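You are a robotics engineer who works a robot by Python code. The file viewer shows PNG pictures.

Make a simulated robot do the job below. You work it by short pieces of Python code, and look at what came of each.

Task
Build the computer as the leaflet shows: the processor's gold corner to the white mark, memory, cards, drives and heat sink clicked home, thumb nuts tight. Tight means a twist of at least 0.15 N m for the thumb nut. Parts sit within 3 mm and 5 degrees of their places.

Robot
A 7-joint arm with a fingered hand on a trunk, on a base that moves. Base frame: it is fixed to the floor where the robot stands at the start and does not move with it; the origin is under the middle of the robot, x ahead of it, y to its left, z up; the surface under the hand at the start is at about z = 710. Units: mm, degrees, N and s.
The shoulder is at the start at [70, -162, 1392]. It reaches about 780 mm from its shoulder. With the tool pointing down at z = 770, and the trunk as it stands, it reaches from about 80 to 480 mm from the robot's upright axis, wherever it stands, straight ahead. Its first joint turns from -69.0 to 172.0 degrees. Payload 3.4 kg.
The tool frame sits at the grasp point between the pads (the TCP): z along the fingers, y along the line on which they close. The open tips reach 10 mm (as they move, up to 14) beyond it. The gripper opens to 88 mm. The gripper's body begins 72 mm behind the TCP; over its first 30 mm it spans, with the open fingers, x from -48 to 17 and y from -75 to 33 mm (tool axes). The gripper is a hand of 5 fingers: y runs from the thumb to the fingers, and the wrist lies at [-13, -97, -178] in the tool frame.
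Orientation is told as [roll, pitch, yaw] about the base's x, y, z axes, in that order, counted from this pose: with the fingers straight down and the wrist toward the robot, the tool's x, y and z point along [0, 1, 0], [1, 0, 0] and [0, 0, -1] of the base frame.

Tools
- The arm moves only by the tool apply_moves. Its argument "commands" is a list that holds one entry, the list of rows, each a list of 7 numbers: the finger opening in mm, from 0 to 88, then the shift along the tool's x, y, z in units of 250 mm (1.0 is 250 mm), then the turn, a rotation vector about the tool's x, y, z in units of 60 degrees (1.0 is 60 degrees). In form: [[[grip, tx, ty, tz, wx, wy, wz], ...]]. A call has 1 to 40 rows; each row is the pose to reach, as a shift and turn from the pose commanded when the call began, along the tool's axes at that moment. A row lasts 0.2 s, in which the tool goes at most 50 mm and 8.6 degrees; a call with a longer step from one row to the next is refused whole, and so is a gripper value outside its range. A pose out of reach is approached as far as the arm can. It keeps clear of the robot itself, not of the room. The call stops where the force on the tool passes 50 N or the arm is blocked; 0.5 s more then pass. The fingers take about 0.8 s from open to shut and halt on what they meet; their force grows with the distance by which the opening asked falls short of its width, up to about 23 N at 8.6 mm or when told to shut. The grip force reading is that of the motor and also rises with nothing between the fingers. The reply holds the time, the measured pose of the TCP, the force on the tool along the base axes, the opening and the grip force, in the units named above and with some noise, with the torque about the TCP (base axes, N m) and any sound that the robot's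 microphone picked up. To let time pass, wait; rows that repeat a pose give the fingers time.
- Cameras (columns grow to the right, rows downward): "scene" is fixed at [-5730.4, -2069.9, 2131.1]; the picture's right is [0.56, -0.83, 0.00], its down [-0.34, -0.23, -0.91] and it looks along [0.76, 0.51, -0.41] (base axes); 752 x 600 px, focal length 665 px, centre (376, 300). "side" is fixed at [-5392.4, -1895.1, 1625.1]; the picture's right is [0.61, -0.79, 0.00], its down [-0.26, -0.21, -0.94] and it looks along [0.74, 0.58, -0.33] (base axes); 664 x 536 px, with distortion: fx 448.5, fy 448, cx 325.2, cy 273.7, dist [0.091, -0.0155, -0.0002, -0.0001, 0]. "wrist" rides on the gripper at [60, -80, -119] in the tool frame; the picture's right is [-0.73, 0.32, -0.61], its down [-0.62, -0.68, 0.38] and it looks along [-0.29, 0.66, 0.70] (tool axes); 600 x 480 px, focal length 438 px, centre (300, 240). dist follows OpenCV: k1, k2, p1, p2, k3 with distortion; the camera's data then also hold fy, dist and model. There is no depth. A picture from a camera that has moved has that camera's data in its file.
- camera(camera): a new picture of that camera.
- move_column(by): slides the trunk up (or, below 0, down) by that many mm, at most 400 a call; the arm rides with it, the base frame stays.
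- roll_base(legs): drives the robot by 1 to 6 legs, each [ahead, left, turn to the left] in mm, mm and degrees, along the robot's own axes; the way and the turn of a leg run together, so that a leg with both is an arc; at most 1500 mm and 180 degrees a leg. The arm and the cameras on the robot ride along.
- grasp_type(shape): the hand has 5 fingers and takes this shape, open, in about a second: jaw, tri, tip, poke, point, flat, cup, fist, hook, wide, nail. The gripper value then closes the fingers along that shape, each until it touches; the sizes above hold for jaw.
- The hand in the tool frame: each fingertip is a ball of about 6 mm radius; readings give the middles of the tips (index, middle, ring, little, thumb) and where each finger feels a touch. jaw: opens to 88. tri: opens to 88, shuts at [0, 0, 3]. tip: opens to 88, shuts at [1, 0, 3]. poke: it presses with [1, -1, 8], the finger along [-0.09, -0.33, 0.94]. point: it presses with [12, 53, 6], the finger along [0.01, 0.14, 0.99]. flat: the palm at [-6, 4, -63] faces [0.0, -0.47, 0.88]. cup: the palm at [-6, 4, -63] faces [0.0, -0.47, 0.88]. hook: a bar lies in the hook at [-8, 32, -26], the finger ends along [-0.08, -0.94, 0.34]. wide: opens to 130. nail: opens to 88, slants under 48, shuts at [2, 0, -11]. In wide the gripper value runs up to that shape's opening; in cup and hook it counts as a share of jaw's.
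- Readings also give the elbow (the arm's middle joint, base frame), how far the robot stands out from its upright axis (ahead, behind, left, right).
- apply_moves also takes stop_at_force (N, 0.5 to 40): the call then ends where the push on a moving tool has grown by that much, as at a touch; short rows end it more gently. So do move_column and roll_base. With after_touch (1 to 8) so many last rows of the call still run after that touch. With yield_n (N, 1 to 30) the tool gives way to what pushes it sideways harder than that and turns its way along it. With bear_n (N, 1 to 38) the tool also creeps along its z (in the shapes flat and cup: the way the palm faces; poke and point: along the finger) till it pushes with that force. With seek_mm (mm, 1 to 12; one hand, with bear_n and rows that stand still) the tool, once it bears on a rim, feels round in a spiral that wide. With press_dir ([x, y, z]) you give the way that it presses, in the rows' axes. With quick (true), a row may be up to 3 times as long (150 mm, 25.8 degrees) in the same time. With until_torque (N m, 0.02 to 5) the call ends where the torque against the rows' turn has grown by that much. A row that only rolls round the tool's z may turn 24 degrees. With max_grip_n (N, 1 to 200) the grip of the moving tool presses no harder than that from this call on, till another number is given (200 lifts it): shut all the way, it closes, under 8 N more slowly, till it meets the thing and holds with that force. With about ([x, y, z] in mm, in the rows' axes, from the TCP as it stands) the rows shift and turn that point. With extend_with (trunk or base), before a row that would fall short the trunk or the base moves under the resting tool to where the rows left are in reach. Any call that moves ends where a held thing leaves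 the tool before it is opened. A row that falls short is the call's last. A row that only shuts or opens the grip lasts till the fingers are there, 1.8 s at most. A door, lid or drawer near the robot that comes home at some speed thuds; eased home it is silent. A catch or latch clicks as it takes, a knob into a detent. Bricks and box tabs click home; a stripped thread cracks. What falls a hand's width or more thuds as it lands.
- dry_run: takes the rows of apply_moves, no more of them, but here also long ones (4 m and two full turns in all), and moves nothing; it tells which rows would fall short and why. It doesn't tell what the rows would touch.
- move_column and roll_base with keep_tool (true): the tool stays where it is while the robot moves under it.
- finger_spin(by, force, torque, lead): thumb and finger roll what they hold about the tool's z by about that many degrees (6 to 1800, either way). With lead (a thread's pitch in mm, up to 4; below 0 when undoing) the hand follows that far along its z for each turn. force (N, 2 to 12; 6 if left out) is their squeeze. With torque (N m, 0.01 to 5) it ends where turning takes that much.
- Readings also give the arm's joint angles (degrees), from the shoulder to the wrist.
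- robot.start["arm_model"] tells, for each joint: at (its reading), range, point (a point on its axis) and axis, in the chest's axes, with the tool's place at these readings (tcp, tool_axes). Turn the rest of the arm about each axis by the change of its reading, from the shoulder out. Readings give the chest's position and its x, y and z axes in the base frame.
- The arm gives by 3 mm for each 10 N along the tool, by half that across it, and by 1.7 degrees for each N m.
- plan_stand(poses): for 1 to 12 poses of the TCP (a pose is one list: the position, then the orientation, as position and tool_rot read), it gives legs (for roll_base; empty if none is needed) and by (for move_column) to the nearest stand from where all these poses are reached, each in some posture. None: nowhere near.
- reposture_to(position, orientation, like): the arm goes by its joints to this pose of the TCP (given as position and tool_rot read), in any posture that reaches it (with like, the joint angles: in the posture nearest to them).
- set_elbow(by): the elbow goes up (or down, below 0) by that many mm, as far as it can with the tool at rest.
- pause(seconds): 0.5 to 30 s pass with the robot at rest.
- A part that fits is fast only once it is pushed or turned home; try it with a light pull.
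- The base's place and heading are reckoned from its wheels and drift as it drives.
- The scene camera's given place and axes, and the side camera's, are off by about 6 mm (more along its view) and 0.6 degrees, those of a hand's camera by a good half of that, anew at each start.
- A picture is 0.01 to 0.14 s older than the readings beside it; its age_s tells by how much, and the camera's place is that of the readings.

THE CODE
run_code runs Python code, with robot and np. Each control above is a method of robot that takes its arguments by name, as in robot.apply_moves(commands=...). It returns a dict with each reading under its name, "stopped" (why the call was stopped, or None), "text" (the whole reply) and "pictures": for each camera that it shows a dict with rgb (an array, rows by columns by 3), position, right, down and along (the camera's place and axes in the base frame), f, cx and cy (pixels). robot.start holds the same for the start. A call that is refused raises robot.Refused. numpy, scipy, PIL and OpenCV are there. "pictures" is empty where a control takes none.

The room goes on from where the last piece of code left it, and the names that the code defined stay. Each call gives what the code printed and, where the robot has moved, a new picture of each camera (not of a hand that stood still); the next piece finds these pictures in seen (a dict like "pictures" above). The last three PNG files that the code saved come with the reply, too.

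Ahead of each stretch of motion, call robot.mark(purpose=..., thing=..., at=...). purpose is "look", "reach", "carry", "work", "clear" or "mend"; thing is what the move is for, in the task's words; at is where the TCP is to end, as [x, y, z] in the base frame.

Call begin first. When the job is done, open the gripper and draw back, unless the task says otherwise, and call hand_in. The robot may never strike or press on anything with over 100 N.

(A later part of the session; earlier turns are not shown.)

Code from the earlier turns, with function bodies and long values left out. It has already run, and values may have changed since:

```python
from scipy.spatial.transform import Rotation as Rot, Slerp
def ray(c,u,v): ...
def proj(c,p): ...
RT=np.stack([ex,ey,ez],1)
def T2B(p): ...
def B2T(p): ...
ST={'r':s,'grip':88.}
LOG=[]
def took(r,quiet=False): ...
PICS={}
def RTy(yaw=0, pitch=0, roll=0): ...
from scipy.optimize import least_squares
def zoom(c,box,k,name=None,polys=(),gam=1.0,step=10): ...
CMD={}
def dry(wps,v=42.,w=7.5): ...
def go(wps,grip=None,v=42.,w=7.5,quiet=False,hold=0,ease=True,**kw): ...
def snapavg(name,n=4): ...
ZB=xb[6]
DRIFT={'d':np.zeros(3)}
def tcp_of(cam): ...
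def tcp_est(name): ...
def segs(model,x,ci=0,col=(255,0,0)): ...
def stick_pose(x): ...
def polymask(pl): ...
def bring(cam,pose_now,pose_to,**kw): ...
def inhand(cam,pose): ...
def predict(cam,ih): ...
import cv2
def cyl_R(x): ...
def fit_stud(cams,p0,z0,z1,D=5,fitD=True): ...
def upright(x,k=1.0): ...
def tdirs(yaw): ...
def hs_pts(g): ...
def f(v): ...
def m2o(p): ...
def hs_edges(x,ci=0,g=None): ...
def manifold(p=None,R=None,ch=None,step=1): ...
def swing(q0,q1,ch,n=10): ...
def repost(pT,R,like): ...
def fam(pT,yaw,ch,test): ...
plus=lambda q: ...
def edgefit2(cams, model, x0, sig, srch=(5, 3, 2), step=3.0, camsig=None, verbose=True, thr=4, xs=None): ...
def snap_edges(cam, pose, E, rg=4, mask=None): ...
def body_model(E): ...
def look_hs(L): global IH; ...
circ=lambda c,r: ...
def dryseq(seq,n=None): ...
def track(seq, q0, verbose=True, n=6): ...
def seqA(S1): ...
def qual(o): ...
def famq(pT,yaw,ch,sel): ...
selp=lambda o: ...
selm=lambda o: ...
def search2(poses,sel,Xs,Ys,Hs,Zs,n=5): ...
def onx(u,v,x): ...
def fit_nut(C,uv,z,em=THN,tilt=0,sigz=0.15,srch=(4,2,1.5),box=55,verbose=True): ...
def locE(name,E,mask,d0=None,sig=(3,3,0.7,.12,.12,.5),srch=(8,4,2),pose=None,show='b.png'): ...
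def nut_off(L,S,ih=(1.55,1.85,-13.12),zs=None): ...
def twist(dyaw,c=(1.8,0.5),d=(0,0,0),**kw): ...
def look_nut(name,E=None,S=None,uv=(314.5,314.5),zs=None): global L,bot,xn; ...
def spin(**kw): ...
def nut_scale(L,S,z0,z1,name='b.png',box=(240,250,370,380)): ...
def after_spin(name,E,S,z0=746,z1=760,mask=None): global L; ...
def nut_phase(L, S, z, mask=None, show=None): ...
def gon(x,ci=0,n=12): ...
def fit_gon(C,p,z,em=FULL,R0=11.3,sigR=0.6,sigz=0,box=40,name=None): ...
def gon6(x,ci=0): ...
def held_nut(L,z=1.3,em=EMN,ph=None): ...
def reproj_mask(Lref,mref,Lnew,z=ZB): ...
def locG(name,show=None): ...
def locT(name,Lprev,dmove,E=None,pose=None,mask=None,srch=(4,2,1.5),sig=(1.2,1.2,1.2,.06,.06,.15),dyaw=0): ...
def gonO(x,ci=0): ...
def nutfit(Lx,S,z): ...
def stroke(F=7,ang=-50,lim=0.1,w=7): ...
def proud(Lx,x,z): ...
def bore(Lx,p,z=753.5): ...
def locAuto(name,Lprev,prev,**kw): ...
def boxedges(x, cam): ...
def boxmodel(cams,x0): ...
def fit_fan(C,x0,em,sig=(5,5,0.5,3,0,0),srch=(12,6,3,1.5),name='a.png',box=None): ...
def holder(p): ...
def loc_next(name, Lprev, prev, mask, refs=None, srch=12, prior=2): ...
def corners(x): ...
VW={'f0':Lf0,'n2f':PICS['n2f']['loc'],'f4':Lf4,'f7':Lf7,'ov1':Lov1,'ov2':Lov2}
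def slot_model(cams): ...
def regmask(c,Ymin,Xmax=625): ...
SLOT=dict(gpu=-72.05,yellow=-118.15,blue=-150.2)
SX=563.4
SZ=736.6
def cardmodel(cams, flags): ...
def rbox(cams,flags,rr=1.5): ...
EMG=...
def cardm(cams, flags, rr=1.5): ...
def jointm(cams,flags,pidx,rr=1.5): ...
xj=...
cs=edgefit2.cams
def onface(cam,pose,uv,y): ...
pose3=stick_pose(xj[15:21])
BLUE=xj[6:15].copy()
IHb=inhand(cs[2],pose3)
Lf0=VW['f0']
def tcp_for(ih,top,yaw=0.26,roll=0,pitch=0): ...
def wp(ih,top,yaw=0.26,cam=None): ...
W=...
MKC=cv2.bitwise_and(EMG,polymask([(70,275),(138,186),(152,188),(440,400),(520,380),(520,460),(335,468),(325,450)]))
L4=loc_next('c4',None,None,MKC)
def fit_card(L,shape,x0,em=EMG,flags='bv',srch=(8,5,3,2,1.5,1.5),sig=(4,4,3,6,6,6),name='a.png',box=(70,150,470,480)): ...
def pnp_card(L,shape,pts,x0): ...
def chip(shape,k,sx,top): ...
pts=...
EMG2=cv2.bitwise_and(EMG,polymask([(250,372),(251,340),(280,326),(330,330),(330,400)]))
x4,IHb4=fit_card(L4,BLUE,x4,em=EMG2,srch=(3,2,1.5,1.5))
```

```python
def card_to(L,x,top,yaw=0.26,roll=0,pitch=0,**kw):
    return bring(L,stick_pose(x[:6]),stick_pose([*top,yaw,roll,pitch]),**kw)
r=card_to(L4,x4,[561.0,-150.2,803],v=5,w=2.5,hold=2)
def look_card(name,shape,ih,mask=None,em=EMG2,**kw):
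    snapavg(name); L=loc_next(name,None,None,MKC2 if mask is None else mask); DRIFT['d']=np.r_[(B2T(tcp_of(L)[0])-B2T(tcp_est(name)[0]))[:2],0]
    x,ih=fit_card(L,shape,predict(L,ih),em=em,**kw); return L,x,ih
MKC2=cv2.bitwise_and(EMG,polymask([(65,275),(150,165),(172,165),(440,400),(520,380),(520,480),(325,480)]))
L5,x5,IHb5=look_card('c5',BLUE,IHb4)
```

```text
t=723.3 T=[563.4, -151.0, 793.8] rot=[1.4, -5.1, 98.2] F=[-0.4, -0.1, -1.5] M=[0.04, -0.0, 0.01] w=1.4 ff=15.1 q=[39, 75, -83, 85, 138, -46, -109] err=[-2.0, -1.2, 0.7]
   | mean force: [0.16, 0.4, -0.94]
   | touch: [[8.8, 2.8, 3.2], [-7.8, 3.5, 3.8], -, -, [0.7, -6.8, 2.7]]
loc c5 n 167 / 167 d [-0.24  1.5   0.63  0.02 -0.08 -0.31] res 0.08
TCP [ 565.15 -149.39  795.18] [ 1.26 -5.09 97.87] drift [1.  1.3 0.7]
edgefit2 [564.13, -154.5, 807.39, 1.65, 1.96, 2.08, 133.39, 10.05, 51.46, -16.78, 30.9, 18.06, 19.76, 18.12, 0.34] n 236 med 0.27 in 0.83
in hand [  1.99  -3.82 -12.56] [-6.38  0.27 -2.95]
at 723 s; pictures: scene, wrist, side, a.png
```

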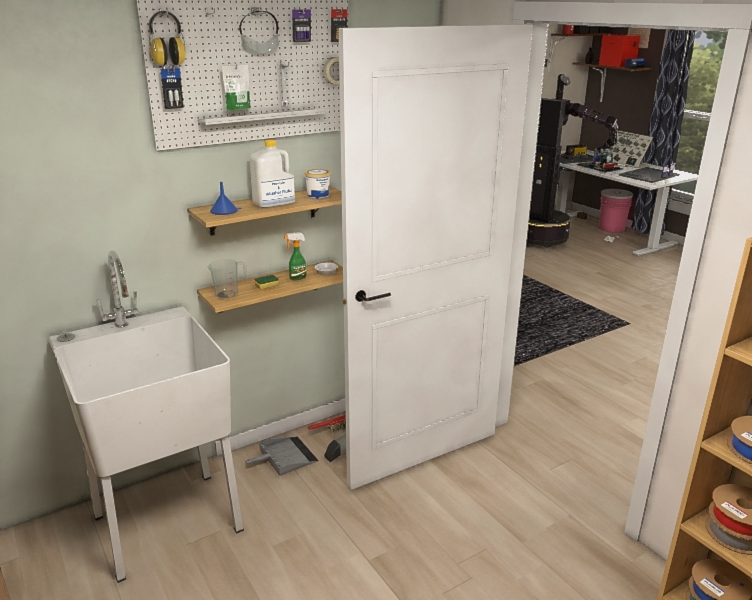

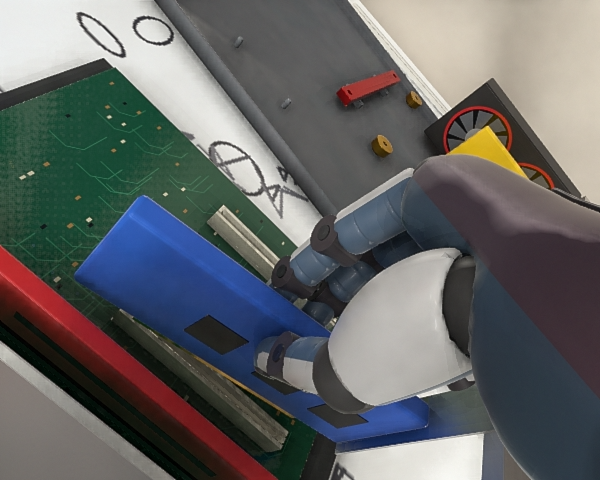

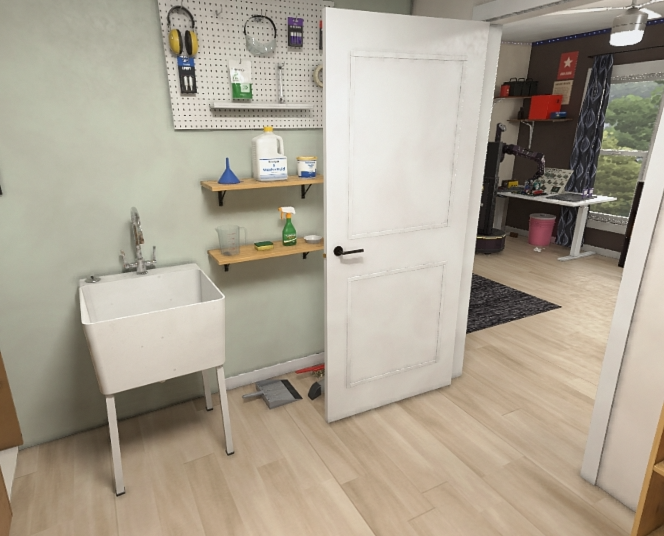

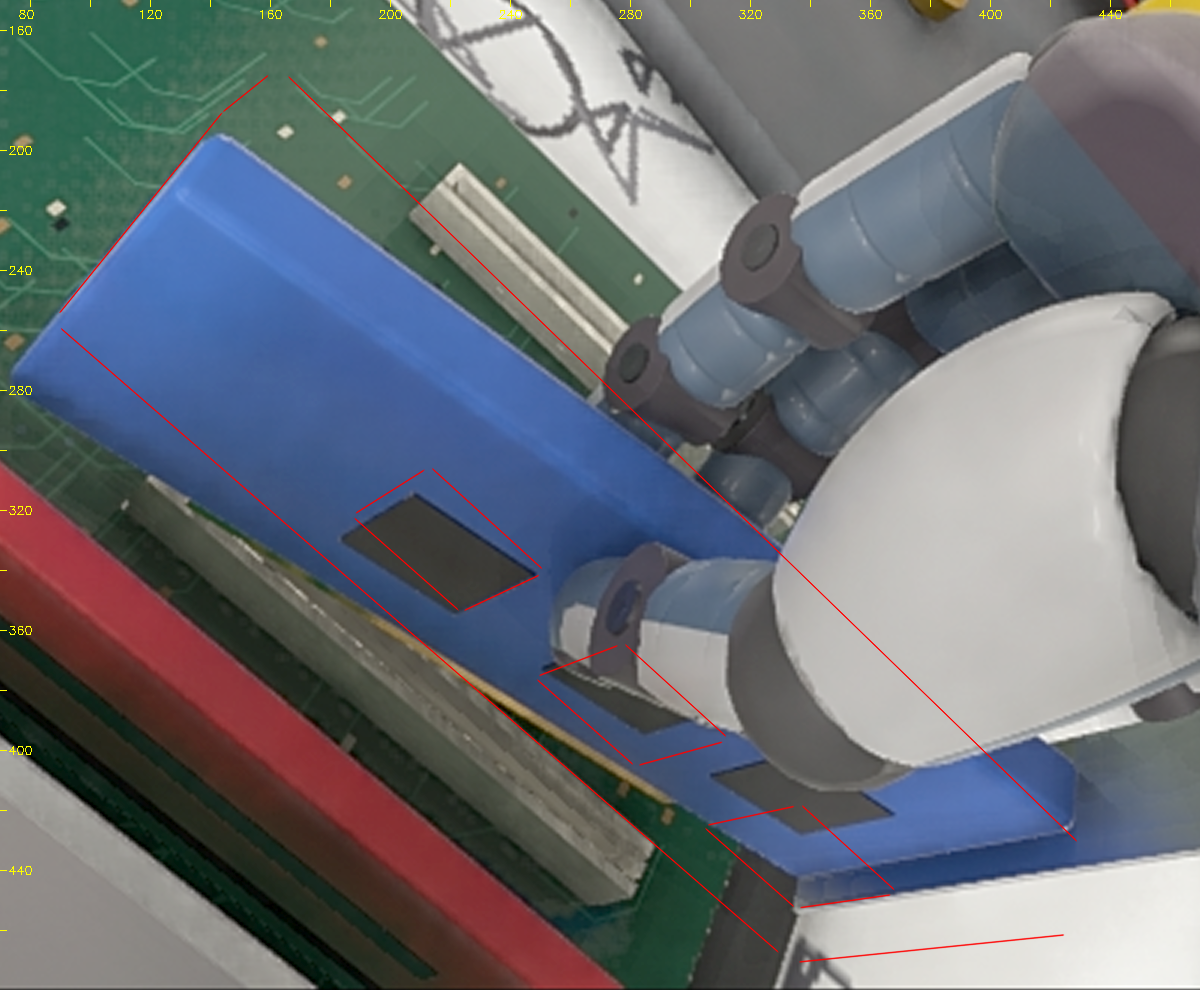

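```python
def bluemask(c):
    im=c['rgb'].astype(int); return ((im[...,2]>im[...,0]+45)&(im[...,2]>im[...,1]+25)).astype(np.uint8)
def corner_of(c):
    m=cv2.morphologyEx(bluemask(c),cv2.MORPH_OPEN,np.ones((3,3),np.uint8)); m[:,250:]=0; m[:150]=0; n,l,st,_=cv2.connectedComponentsWithStats(m); k=1+st[1:,4].argmax(); ys,xs=np.where(l==k); return (xs[ys==ys.min()].mean().round(1),ys.min()),(xs.min(),ys[xs==xs.min()].mean().round(1))
print(corner_of(PICS['c5']))
for i in range(5):
    r=robot.pause(seconds=0.5); took(r,True); c=robot.camera(camera='wrist')['pictures']['wrist']; print(r['time_s'],corner_of(c),r['width'],r['finger_force'],[r['fingertips'][k] for k in (0,1,4)])
```

```text
((np.float64(143.0), np.int64(195)), (np.int64(75), np.float64(275.0)))
723.8 ((np.float64(142.5), np.int64(195)), (np.int64(74), np.float64(275.0))) 1.4 15.2 [[10.9, 5.8, 4.1], [-8.5, 7.4, 4.1], [0.5, -10.8, 3.2]]
724.3 ((np.float64(145.5), np.int64(194)), (np.int64(78), np.float64(273.5))) 1.8 14.9 [[10.9, 5.8, 4.1], [-8.9, 7.0, 4.7], [0.5, -10.8, 3.2]]
724.8 ((np.float64(131.5), np.int64(208)), (np.int64(72), np.float64(281.5))) 2.0 14.8 [[10.6, 3.7, 3.3], [-9.1, 6.7, 2.9], [-0.5, -12.5, 2.4]]
725.4 ((np.float64(128.0), np.int64(213)), (np.int64(69), np.float64(284.5))) 1.4 14.7 [[11.4, 4.0, 3.1], [-8.3, 6.0, 2.9], [-0.5, -12.5, 2.4]]
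726.0 ((np.float64(127.0), np.int64(214)), (np.int64(67), np.float64(286.0))) 1.3 15.2 [[9.3, 2.9, 3.4], [-8.3, 6.0, 2.9], [-0.5, -12.5, 2.4]]
at 726 s; pictures: scene, wrist, side
```

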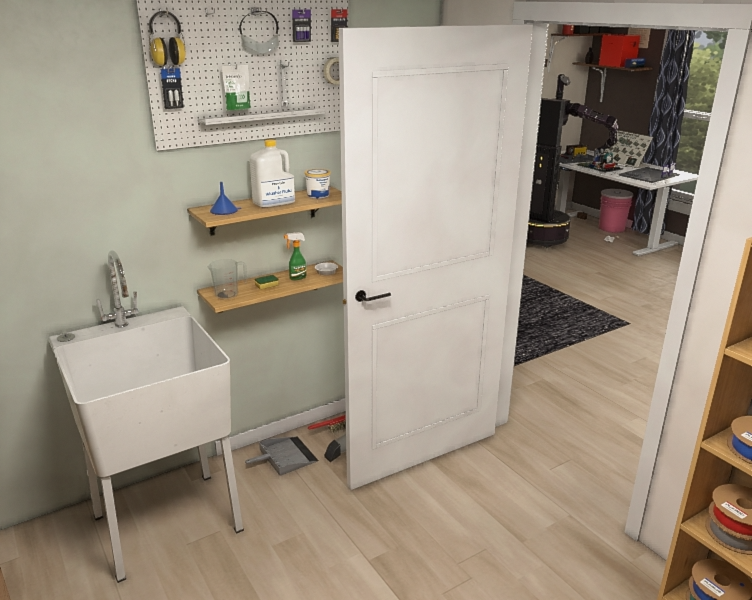

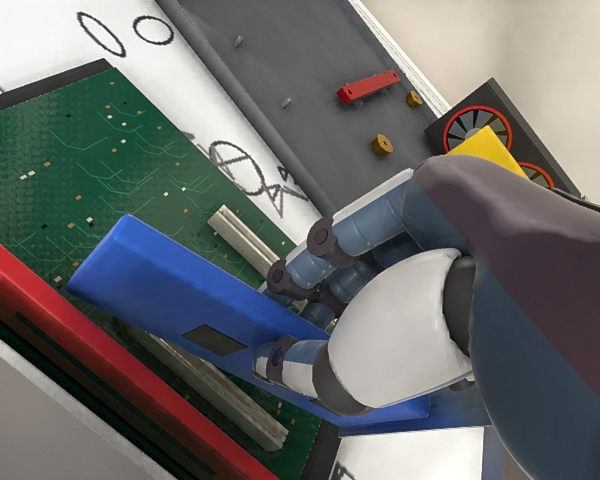

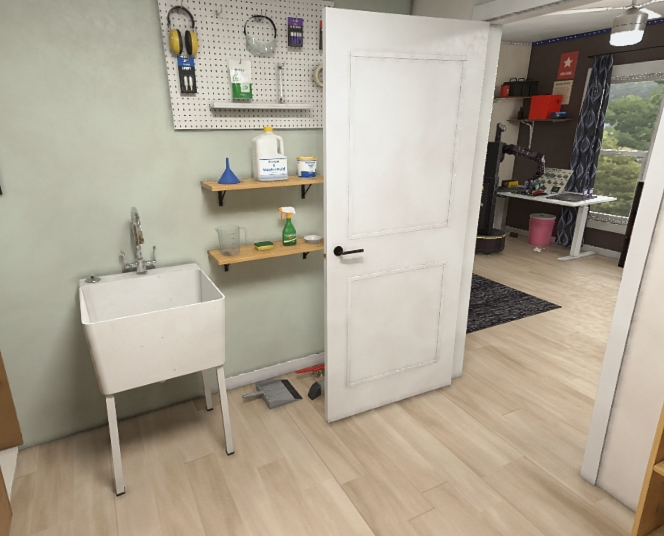

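```python
for l in LOG:
    if str(l.get('shape','')).startswith('tri') and l.get('finger_force',0)>3 and 'fingertips' in l:
        f=l['fingertips']; print(l['time_s'],l['width'],l['finger_force'],f[0],f[1],f[4], [s[:90] for s in l['text'].split('\n') if 'grip' in s or 'squeez' in s])
```

```text
26.6 67.2 6.2 [6.8, 39.1, 3.5] [-7.1, 38.2, 3.3] [-0.2, -38.6, 2.4] []
34.3 34.5 13.4 [6.4, 22.1, 2.5] [-7.2, 23.5, 2.2] [-0.3, -24.4, 2.0] []
39.5 32.3 14.0 [6.3, 23.8, 4.0] [-8.8, 23.3, 4.0] [1.3, -24.0, 3.3] []
40.4 32.6 13.8 [6.3, 23.8, 4.0] [-8.8, 23.3, 4.0] [0.0, -23.7, 2.0] []
41.3 32.6 13.4 [6.3, 23.8, 4.0] [-8.8, 23.3, 4.0] [0.0, -23.7, 2.0] []
42.0 32.6 14.2 [6.3, 23.8, 4.0] [-8.8, 23.3, 4.0] [0.0, -23.7, 2.0] []
43.8 32.2 14.3 [6.9, 21.8, 3.8] [-7.1, 23.2, 3.2] [1.0, -25.4, 2.3] []
44.7 32.4 14.6 [6.9, 21.8, 3.8] [-7.2, 23.0, 3.1] [1.0, -25.4, 2.3] []
56.3 31.6 5.0 [7.1, 19.6, 2.6] [-7.0, 20.7, 2.4] [0.1, -20.8, 2.2] []
59.8 31.9 5.5 [7.6, 22.3, 3.1] [-6.9, 22.5, 3.7] [-0.1, -23.8, 3.2] []
90.8 28.7 3.8 [6.6, 18.8, 2.9] [-8.0, 18.1, 3.3] [-0.2, -19.2, 2.5] []
93.7 0.6 19.5 [5.5, 6.3, 2.9] [-8.9, 6.6, 3.4] [-1.1, -7.5, 2.4] []
94.6 0.5 20.0 [6.8, 6.9, 3.0] [-9.1, 7.7, 4.0] [0.2, -7.2, 2.6] []
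99.0 0.3 19.7 [6.8, 6.9, 3.0] [-6.9, 5.8, 2.8] [0.2, -7.2, 2.6] []
100.1 0.3 19.4 [6.8, 6.9, 3.0] [-6.9, 5.8, 2.8] [0.2, -7.2, 2.6] []
101.2 0.3 20.0 [6.8, 6.9, 3.0] [-6.9, 5.8, 2.8] [0.2, -7.2, 2.6] []
101.7 0.3 20.1 [6.8, 6.9, 3.0] [-6.9, 5.8, 2.8] [0.2, -7.2, 2.6] []
103.1 0.2 19.8 [6.0, 6.4, 2.7] [-6.7, 4.8, 3.4] [0.6, -7.9, 3.5] []
104.4 0.1 19.8 [6.8, 6.2, 2.5] [-6.2, 5.8, 2.8] [0.3, -7.0, 2.9] []
113.8 0.3 20.2 [12.4, 6.7, 3.4] [-9.8, 5.6, 2.6] [2.2, -7.9, 3.3] []
114.7 0.0 20.2 [4.7, 5.9, 3.0] [-4.5, 4.9, 2.2] [1.5, -8.5, 3.7] []
119.0 0.1 20.1 [3.0, 7.1, 3.7] [-5.9, 4.2, 1.6] [3.7, -7.0, 3.7] []
120.1 0.5 12.4 [7.9, 6.3, 4.2] [-6.6, 7.9, 3.2] [1.3, -7.1, 2.9] []
122.2 0.5 11.6 [7.9, 6.3, 4.2] [-6.6, 7.9, 3.2] [0.3, -7.1, 2.5] []
122.7 0.5 11.5 [7.9, 6.3, 4.2] [-6.6, 7.9, 3.2] [0.3, -7.1, 2.5] []
124.3 0.4 11.7 [8.1, 5.4, 4.2] [-8.4, 7.0, 3.1] [-0.3, -7.3, 3.0] []
125.1 0.2 12.1 [8.1, 5.4, 4.2] [-8.4, 7.0, 3.1] [-0.3, -7.3, 3.0] []
126.5 0.2 12.2 [8.1, 5.4, 4.2] [-7.5, 8.2, 3.2] [-0.3, -7.3, 3.0] []
128.1 0.2 12.2 [8.1, 5.4, 4.2] [-7.6, 6.6, 3.2] [-0.3, -7.3, 3.0] []
129.1 0.2 11.7 [8.1, 5.4, 4.2] [-7.8, 8.2, 2.9] [-0.1, -7.3, 3.1] []
133.8 0.1 14.4 [8.4, 2.8, 2.4] [-9.1, 0.2, 2.3] [-0.6, 1.6, 1.4] []
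134.7 0.1 14.1 [8.2, 1.8, 3.5] [-9.9, -2.5, 1.1] [-0.2, 4.0, -0.6] []
136.5 0.1 14.1 [6.7, 1.9, 2.7] [-10.0, -1.9, -0.3] [-1.2, 5.4, -0.9] []
142.9 1.4 11.7 [7.9, 6.4, 3.9] [-7.6, 5.6, 2.8] [0.3, -8.9, 2.1] []
143.8 1.4 12.0 [8.0, 4.9, 4.5] [-6.8, 5.6, 2.6] [0.3, -8.9, 2.1] []
147.3 1.4 12.0 [8.0, 4.9, 4.5] [-6.8, 5.6, 2.6] [0.3, -8.9, 2.1] []
148.6 1.4 11.5 [8.0, 4.9, 4.5] [-6.8, 5.6, 2.6] [0.3, -8.9, 2.1] []
149.1 1.4 11.8 [8.0, 4.9, 4.5] [-6.8, 5.6, 2.6] [0.3, -8.9, 2.1] []
150.7 1.2 12.0 [8.0, 4.9, 4.5] [-5.4, 4.4, 2.8] [1.7, -9.2, 2.0] []
151.6 1.1 12.1 [8.0, 4.9, 4.5] [-6.3, 6.4, 4.0] [1.7, -9.2, 2.0] []
159.1 4.1 11.8 [8.7, 7.1, 3.1] [-8.0, 7.4, 3.8] [-0.1, -7.1, 1.6] []
159.9 4.0 12.2 [8.7, 7.1, 3.1] [-8.0, 7.4, 3.8] [0.3, -7.6, 2.2] []
163.4 4.6 12.0 [6.8, 7.2, 2.3] [-8.0, 7.4, 3.8] [0.3, -7.6, 2.2] []
164.5 4.6 11.7 [6.8, 7.2, 2.3] [-8.0, 7.4, 3.8] [0.3, -7.6, 2.2] []
165.0 4.6 11.6 [6.8, 7.2, 2.3] [-8.0, 7.4, 3.8] [0.3, -7.6, 2.2] []
165.5 4.6 11.8 [6.8, 7.2, 2.3] [-8.0, 7.4, 3.8] [0.3, -7.6, 2.2] []
167.4 4.8 12.3 [6.5, 6.9, 3.0] [-8.0, 7.4, 3.8] [0.3, -7.6, 2.2] []
168.4 2.9 12.3 [6.9, 6.8, 3.4] [-7.1, 6.6, 3.5] [0.3, -7.6, 2.2] []
181.3 4.8 6.2 [8.1, 9.3, 3.9] [-7.2, 9.7, 2.9] [1.4, -8.4, 1.8] []
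185.4 4.5 5.8 [7.8, 8.3, 2.5] [-6.7, 8.0, 3.1] [0.0, -8.0, 2.8] []
186.6 4.5 5.9 [7.8, 8.3, 2.5] [-6.7, 8.0, 3.1] [0.2, -7.8, 2.6] []
188.8 4.5 6.0 [7.8, 8.3, 2.5] [-6.7, 8.0, 3.1] [0.2, -7.8, 2.6] []
190.6 4.5 6.1 [7.8, 8.3, 2.5] [-6.7, 8.0, 3.1] [0.5, -7.9, 2.7] []
200.0 6.7 4.7 [7.1, 10.7, 4.6] [-5.9, 8.6, 2.4] [0.4, -8.7, 1.0] []
204.5 6.6 4.6 [8.7, 9.7, 2.4] [-7.5, 9.0, 4.1] [-0.1, -7.6, 1.9] []
205.7 7.3 4.2 [7.1, 9.8, 2.3] [-7.4, 8.8, 3.0] [-0.5, -8.9, 2.1] []
207.7 8.5 4.3 [7.1, 9.8, 2.3] [-7.4, 8.8, 3.0] [-0.5, -8.9, 2.1] []
208.4 8.5 4.3 [7.1, 9.8, 2.3] [-7.4, 8.8, 3.0] [-0.5, -8.9, 2.1] []
227.0 37.1 14.3 [7.1, 23.3, 2.6] [-7.5, 24.0, 2.8] [-0.1, -26.8, 1.6] []
228.4 35.5 15.1 [7.9, 23.3, 4.5] [-7.5, 24.0, 2.8] [0.2, -27.0, 2.5] []
229.9 35.6 15.3 [7.6, 23.8, 3.6] [-7.5, 24.0, 2.8] [1.1, -27.3, 3.1] []
232.2 35.6 14.6 [7.6, 23.8, 3.6] [-7.5, 24.0, 2.8] [1.1, -27.3, 3.1] []
233.4 35.6 14.5 [7.6, 23.8, 3.6] [-7.5, 24.0, 2.8] [1.1, -27.3, 3.1] []
234.0 35.6 15.0 [7.3, 23.8, 3.6] [-8.0, 23.8, 4.4] [-1.5, -26.6, 2.9] []
235.2 35.6 15.0 [7.3, 23.8, 3.6] [-8.0, 23.8, 4.4] [0.5, -27.7, 2.9] []
235.6 35.6 15.4 [7.3, 23.8, 3.6] [-8.0, 23.8, 4.4] [0.5, -27.7, 2.9] []
237.7 35.7 15.2 [7.3, 23.8, 3.6] [-7.8, 24.2, 2.9] [0.5, -27.7, 2.9] []
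239.3 35.7 15.4 [7.3, 23.8, 3.6] [-7.8, 24.2, 2.9] [0.9, -27.2, 1.7] []
693.7 21.8 9.1 [6.7, 15.5, 3.0] [-7.8, 14.7, 3.1] [-0.2, -17.2, 2.2] []
697.9 18.9 11.1 [6.7, 15.5, 3.0] [-7.8, 14.7, 3.1] [0.9, -17.8, 3.5] []
699.2 19.2 11.4 [6.7, 15.5, 3.0] [-7.8, 14.7, 3.1] [0.1, -17.7, 1.6] []
700.3 19.2 11.5 [6.7, 15.5, 3.0] [-7.8, 14.7, 3.1] [0.1, -17.7, 1.6] []
703.2 19.0 10.8 [6.7, 15.5, 3.0] [-7.8, 14.7, 3.1] [0.3, -18.4, 2.7] []
704.9 19.0 11.6 [6.7, 15.5, 3.0] [-7.8, 14.7, 3.1] [0.3, -18.4, 2.7] []
716.3 2.1 15.3 [6.2, 6.6, 4.2] [-6.0, 5.8, 3.5] [0.3, -11.2, 2.6] []
717.9 1.1 15.0 [7.1, 6.0, 3.7] [-6.0, 5.8, 3.5] [0.3, -11.2, 2.6] []
721.8 2.6 15.6 [6.9, 7.6, 4.0] [-7.8, 6.7, 2.6] [1.7, -8.6, 1.7] []
723.3 1.4 15.1 [10.9, 5.8, 4.1] [-8.5, 7.4, 4.1] [0.5, -10.8, 3.2] []
723.8 1.4 15.2 [10.9, 5.8, 4.1] [-8.5, 7.4, 4.1] [0.5, -10.8, 3.2] []
724.3 1.8 14.9 [10.9, 5.8, 4.1] [-8.9, 7.0, 4.7] [0.5, -10.8, 3.2] []
724.8 2.0 14.8 [10.6, 3.7, 3.3] [-9.1, 6.7, 2.9] [-0.5, -12.5, 2.4] []
725.4 1.4 14.7 [11.4, 4.0, 3.1] [-8.3, 6.0, 2.9] [-0.5, -12.5, 2.4] []
726.0 1.3 15.2 [9.3, 2.9, 3.4] [-8.3, 6.0, 2.9] [-0.5, -12.5, 2.4] []
at 726 s; pictures: none, as the robot has not moved
```

```python
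snapavg('c6'); L6=loc_next('c6',None,None,cv2.bitwise_and(MKC2,polymask([(55,290),(120,200),(330,460),(300,470)])))
def blue_init(L,shape,ih,colmask):
    # coarse search of yaw/roll/pitch/y by silhouette overlap
    m=cv2.morphologyEx(colmask,cv2.MORPH_CLOSE,np.ones((3,3),np.uint8)).astype(np.float32); x0=predict(L,ih); valid=(EMG2>0).astype(np.float32); valid[:,330:]=0
    a,b,h=shape[0]/2,shape[1]/2,shape[2]; P=np.array([[sx*a,sy*b,z] for sx in(-1,1) for sy in(-1,1) for z in(0,-h)])
    def sc(x):
        o,R=stick_pose(x); uv=proj(L,(o+P@R.T)@RT.T); im=np.zeros((480,600),np.uint8); cv2.fillConvexPoly(im,cv2.convexHull((uv*16).astype(np.int32)),1,cv2.LINE_8,4)
        return (np.abs(im-m)*valid).sum()
    from scipy.optimize import minimize
    best=None
    for dy in(-10,0,10):
        s=np.array([1,1,0.5,3,3,1.5]); f=lambda u: sc(x0+[0,0,0,dy,0,0]+u*s)+20*(u[0]**2+u[1]**2+u[2]**2+u[5]**2)
        o=minimize(f,np.zeros(6),method='Nelder-Mead',options=dict(initial_simplex=np.r_[np.zeros((1,6)),np.eye(6)*1.5],maxfev=500))
        if best is None or o.fun<best[0]: best=(o.fun,x0+[0,0,0,dy,0,0]+o.x*s)
    print('init',best[1].round(1)); return best[1]
x6=blue_init(L6,BLUE,IHb,bluemask(L6)); x6,IHb6=fit_card(L6,BLUE,x6,em=EMG2,srch=(5,3,2,1.5,1.5),box=(50,150,470,480))
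print(corners(np.r_[x6,BLUE[:3]]).round(1))
```

```text
loc c6 n 164 / 164 d [-0.7   0.3   0.74 -0.04 -0.09 -0.33] res 0.08
TCP [ 565.06 -149.69  795.33] [ 1.25 -5.01 97.83] drift [1.  1.2 0.7]
init [ 563.9 -151.9  803.1   19.6   11.6    0.7]
edgefit2 [564.26, -154.13, 805.01, 17.95, 10.79, 1.15, 133.39, 10.05, 51.46, -16.78, 30.9, 18.06, 19.76, 18.12, 0.34] n 166 med 0.58 in 0.67
in hand [ 1.62 -3.43 -9.99] [9.98 0.8  5.64]
[[ 498.4 -170.5  754.9]
 [ 495.4 -161.1  756.8]
 [ 625.3 -129.4  752.2]
 [ 622.3 -120.   754.1]]
at 726 s; pictures: a.png
```

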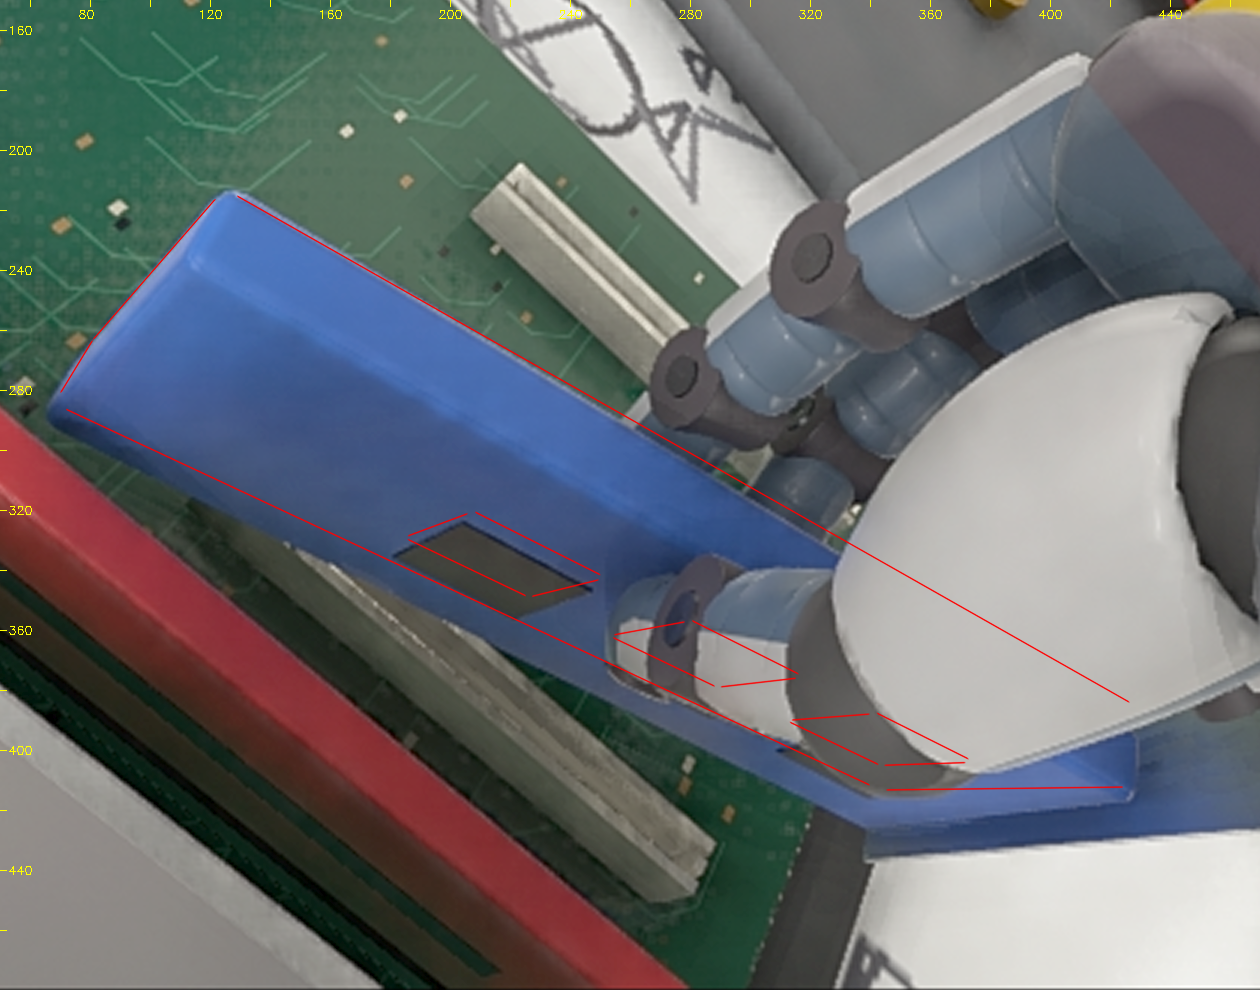

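```python
robot.mark(purpose='mend',thing='blue card',at=T2B([559,-149,797]).tolist())
pa,Ra=tcp_of(L6)
r=go([(CMD['p']+T2B([560,-149,798])-pa,RTy(88,pitch=0,roll=1)@Ra.T@CMD['R'])],v=5,w=3,hold=3,max_grip_n=9)
snapavg('c7'); print(corner_of(PICS['c7']), ST['r']['fingertips'])
for i in range(2):
    r=robot.pause(seconds=0.5); took(r,True); c=robot.camera(camera='wrist')['pictures']['wrist']; print(r['time_s'],corner_of(c),r['width'],r['finger_force'],[r['fingertips'][k] for k in (0,1,4)])
```

```text
t=727.7 T=[559.2, -150.9, 796.8] rot=[1.0, 0.1, 88.6] F=[0.3, 0.7, -0.4] M=[-0.0, 0.01, -0.04] w=2.7 ff=8.8 q=[40, 78, -86, 94, 129, -34, -92] err=[-1.1, -1.8, 1.1]
   | mean force: [-0.04, -0.09, -0.87]
   | touch: [[7.3, 2.9, 3.9], [-6.1, 3.4, 3.1], -, -, [0.8, -6.2, 3.7]]
((np.float64(144.5), np.int64(196)), (np.int64(78), np.float64(276.0))) [[7.0, 5.4, 3.4], [-5.7, 7.0, 1.7], [-20.5, -2.7, -55.3], [-30.9, -5.1, -59.9], [1.9, -11.5, 3.2]]
728.2 ((np.float64(144.5), np.int64(196)), (np.int64(78), np.float64(276.0))) 2.7 9.0 [[7.0, 5.4, 3.4], [-5.7, 7.0, 1.7], [1.9, -11.5, 3.2]]
728.7 ((np.float64(145.0), np.int64(196)), (np.int64(78), np.float64(276.0))) 2.7 9.6 [[7.0, 5.4, 3.4], [-5.7, 7.0, 1.7], [1.9, -11.5, 3.2]]
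at 729 s; pictures: scene, wrist, side
```

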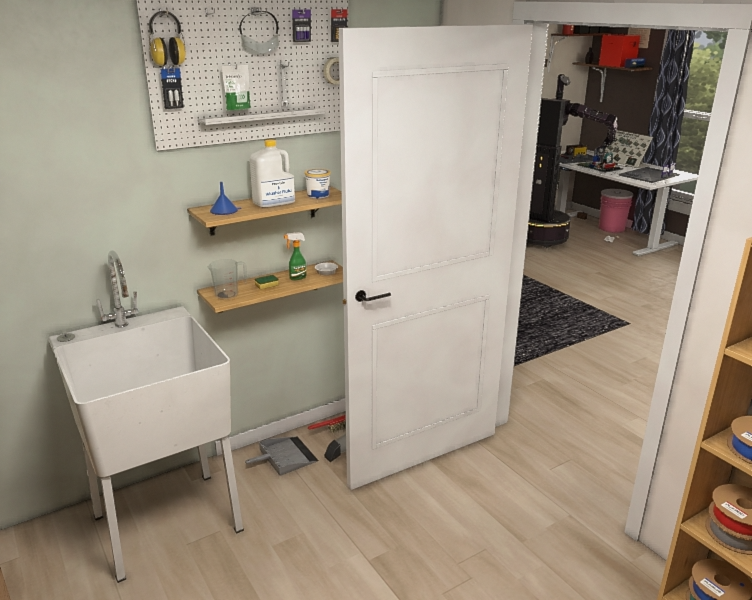

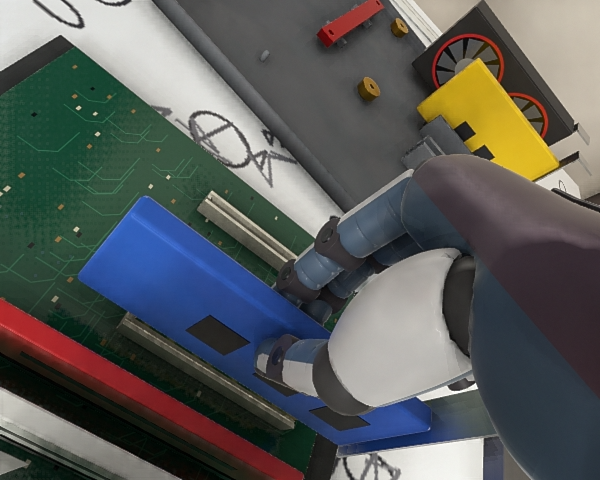

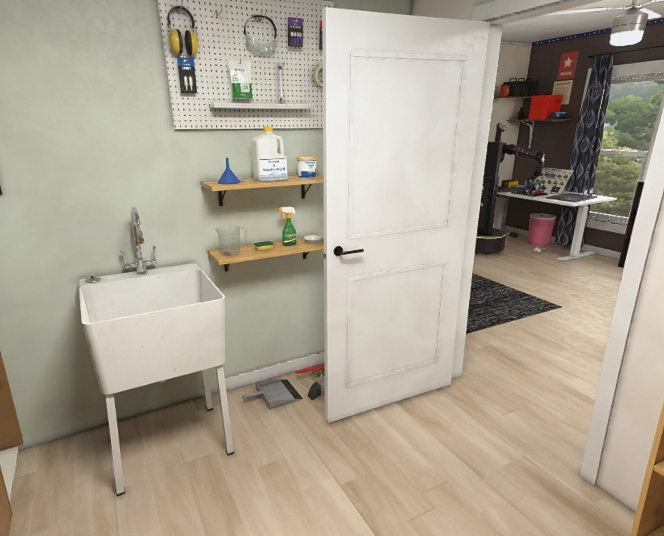

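```python
L7,x7,IHb7=look_card('c7',BLUE,IHb,srch=(6,4,3,2,1.5,1.5))
def conn(x,shape,xc=1.5,hl=42,h=None):
    o,R=stick_pose(x[:6]); h=shape[2]+10.8 if h is None else h; return np.array([o+R@[xc+s*hl,0,-h] for s in(-1,0,1)])
print(conn(x7,BLUE).round(2))
def slot_polys(Y,col=(0,255,0)):
    ya=np.radians(0.26); P=lambda a,b,zz:T2B([SX+a*np.cos(ya)-b*np.sin(ya),Y+a*np.sin(ya)+b*np.cos(ya),zz])
    return [([P(-46.7,-4.3,SZ),P(46.7,-4.3,SZ),P(46.7,4.3,SZ),P(-46.7,4.3,SZ),P(-46.7,-4.3,SZ)],col),([P(-46.7,-4.3,ZB),P(46.7,-4.3,ZB)],col)]
zoom(L7,(105,295,315,445),6,'b.png',gam=0.7,polys=slot_polys(SLOT['blue']))
```

```text
loc c7 n 174 / 174 d [-0.38  0.57  0.65 -0.03 -0.08 -0.31] res 0.11
TCP [ 560.94 -149.07  797.69] [ 0.93  0.13 88.28] drift [1.2 1.4 0.7]
edgefit2 [559.74, -150.32, 806.44, 0.32, -3.03, 1.36, 133.39, 10.05, 51.46, -16.78, 30.9, 18.06, 19.76, 18.12, 0.34] n 445 med 0.01 in 0.98
in hand [ 1.31 -1.31 -8.73] [ 2.04  0.42 -2.94]
[[ 517.8  -153.85  745.25]
 [ 559.79 -153.62  744.25]
 [ 601.77 -153.38  743.26]]
at 729 s; pictures: a.png, b.png
```

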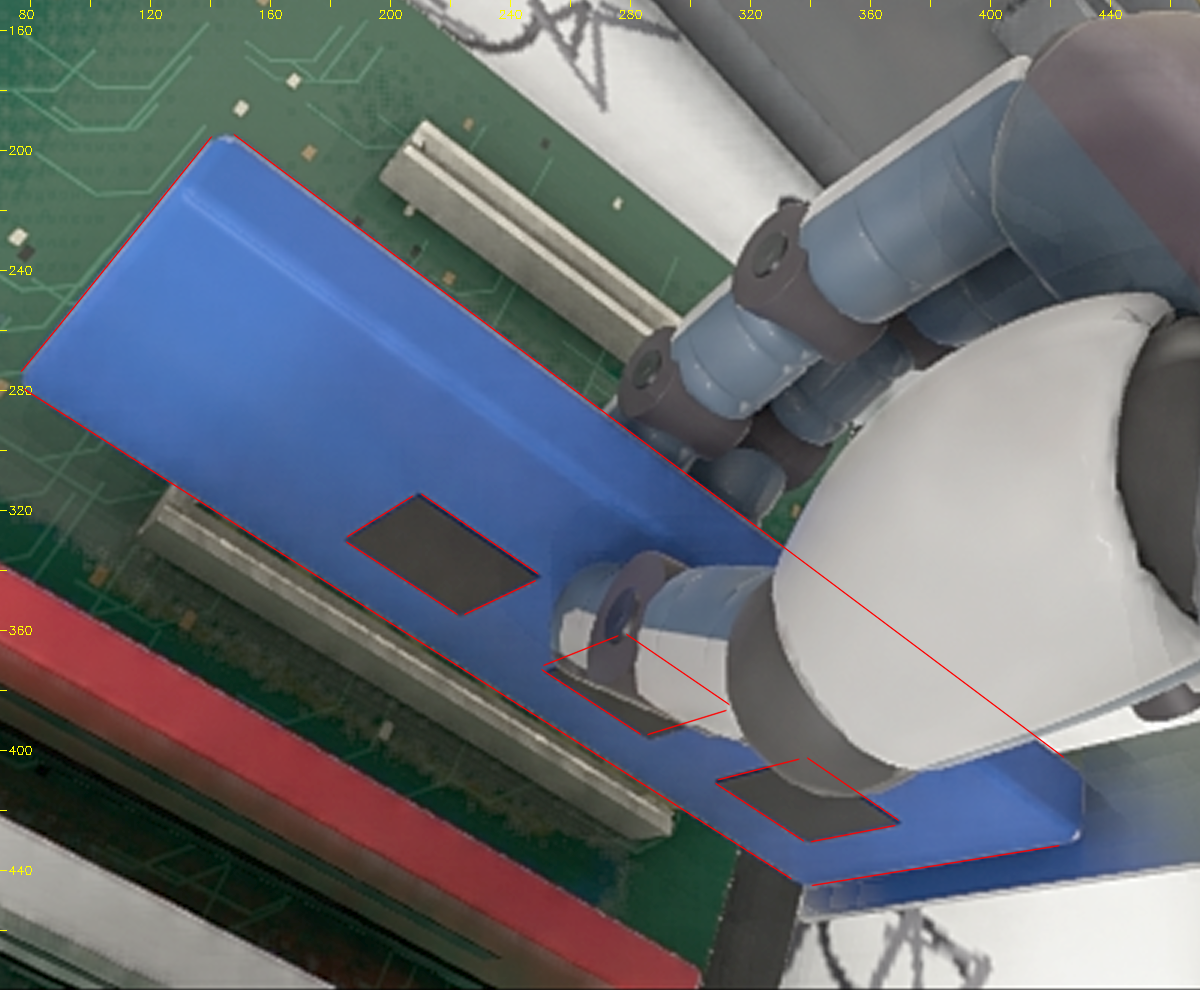

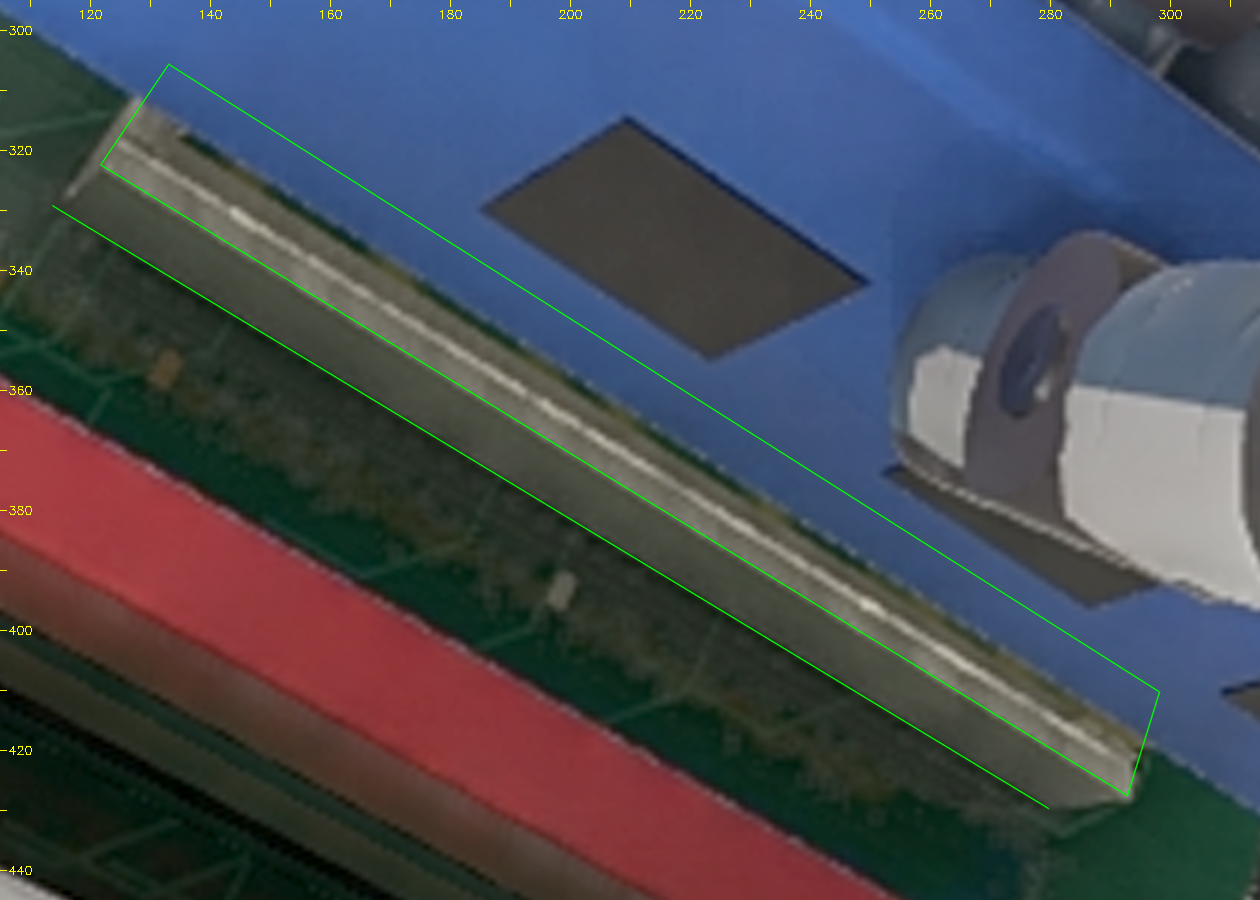

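```python
robot.mark(purpose='carry',thing='blue card',at=T2B([563,-149,792]).tolist())
r=card_to(L7,x7,[561.8,-150.2,801],v=3,w=1.5,hold=2)
L8,x8,IHb8=look_card('c8',BLUE,IHb7,srch=(6,4,3,2,1.5,1.5)); print(conn(x8,BLUE).round(2))
zoom(L8,(105,295,315,445),6,'b.png',gam=0.7,polys=slot_polys(SLOT['blue']))
```

```text
t=730.0 T=[560.9, -150.1, 792.2] rot=[-0.2, -2.9, 88.6] F=[-0.0, 0.3, -0.9] M=[0.03, -0.03, 0.0] w=2.7 ff=9.0 q=[36, 78, -83, 92, 137, -34, -102] err=[-1.8, -1.5, 1.8]
   | mean force: [-0.05, 0.01, -0.52]
   | touch: [[6.9, 3.3, 4.0], [-6.2, 3.3, 3.1], -, -, [1.0, -7.3, 3.0]]
loc c8 n 167 / 167 d [-0.63  0.69 -0.08 -0.06 -0.01 -0.26] res 0.12
TCP [ 562.27 -147.76  792.3 ] [-0.23 -2.88 88.29] drift [ 0.9  1.7 -0.1]
edgefit2 [560.94, -149.62, 801.08, 0.4, 0.24, 0.26, 133.39, 10.05, 51.46, -16.78, 30.9, 18.06, 19.76, 18.12, 0.34] n 442 med 0.25 in 0.99
in hand [ 1.24 -1.46 -8.86] [ 2.1   0.6  -2.62]
[[ 520.15 -149.64  739.01]
 [ 562.15 -149.35  738.81]
 [ 604.15 -149.05  738.62]]
at 730 s; pictures: scene, wrist, side, a.png, b.png
```

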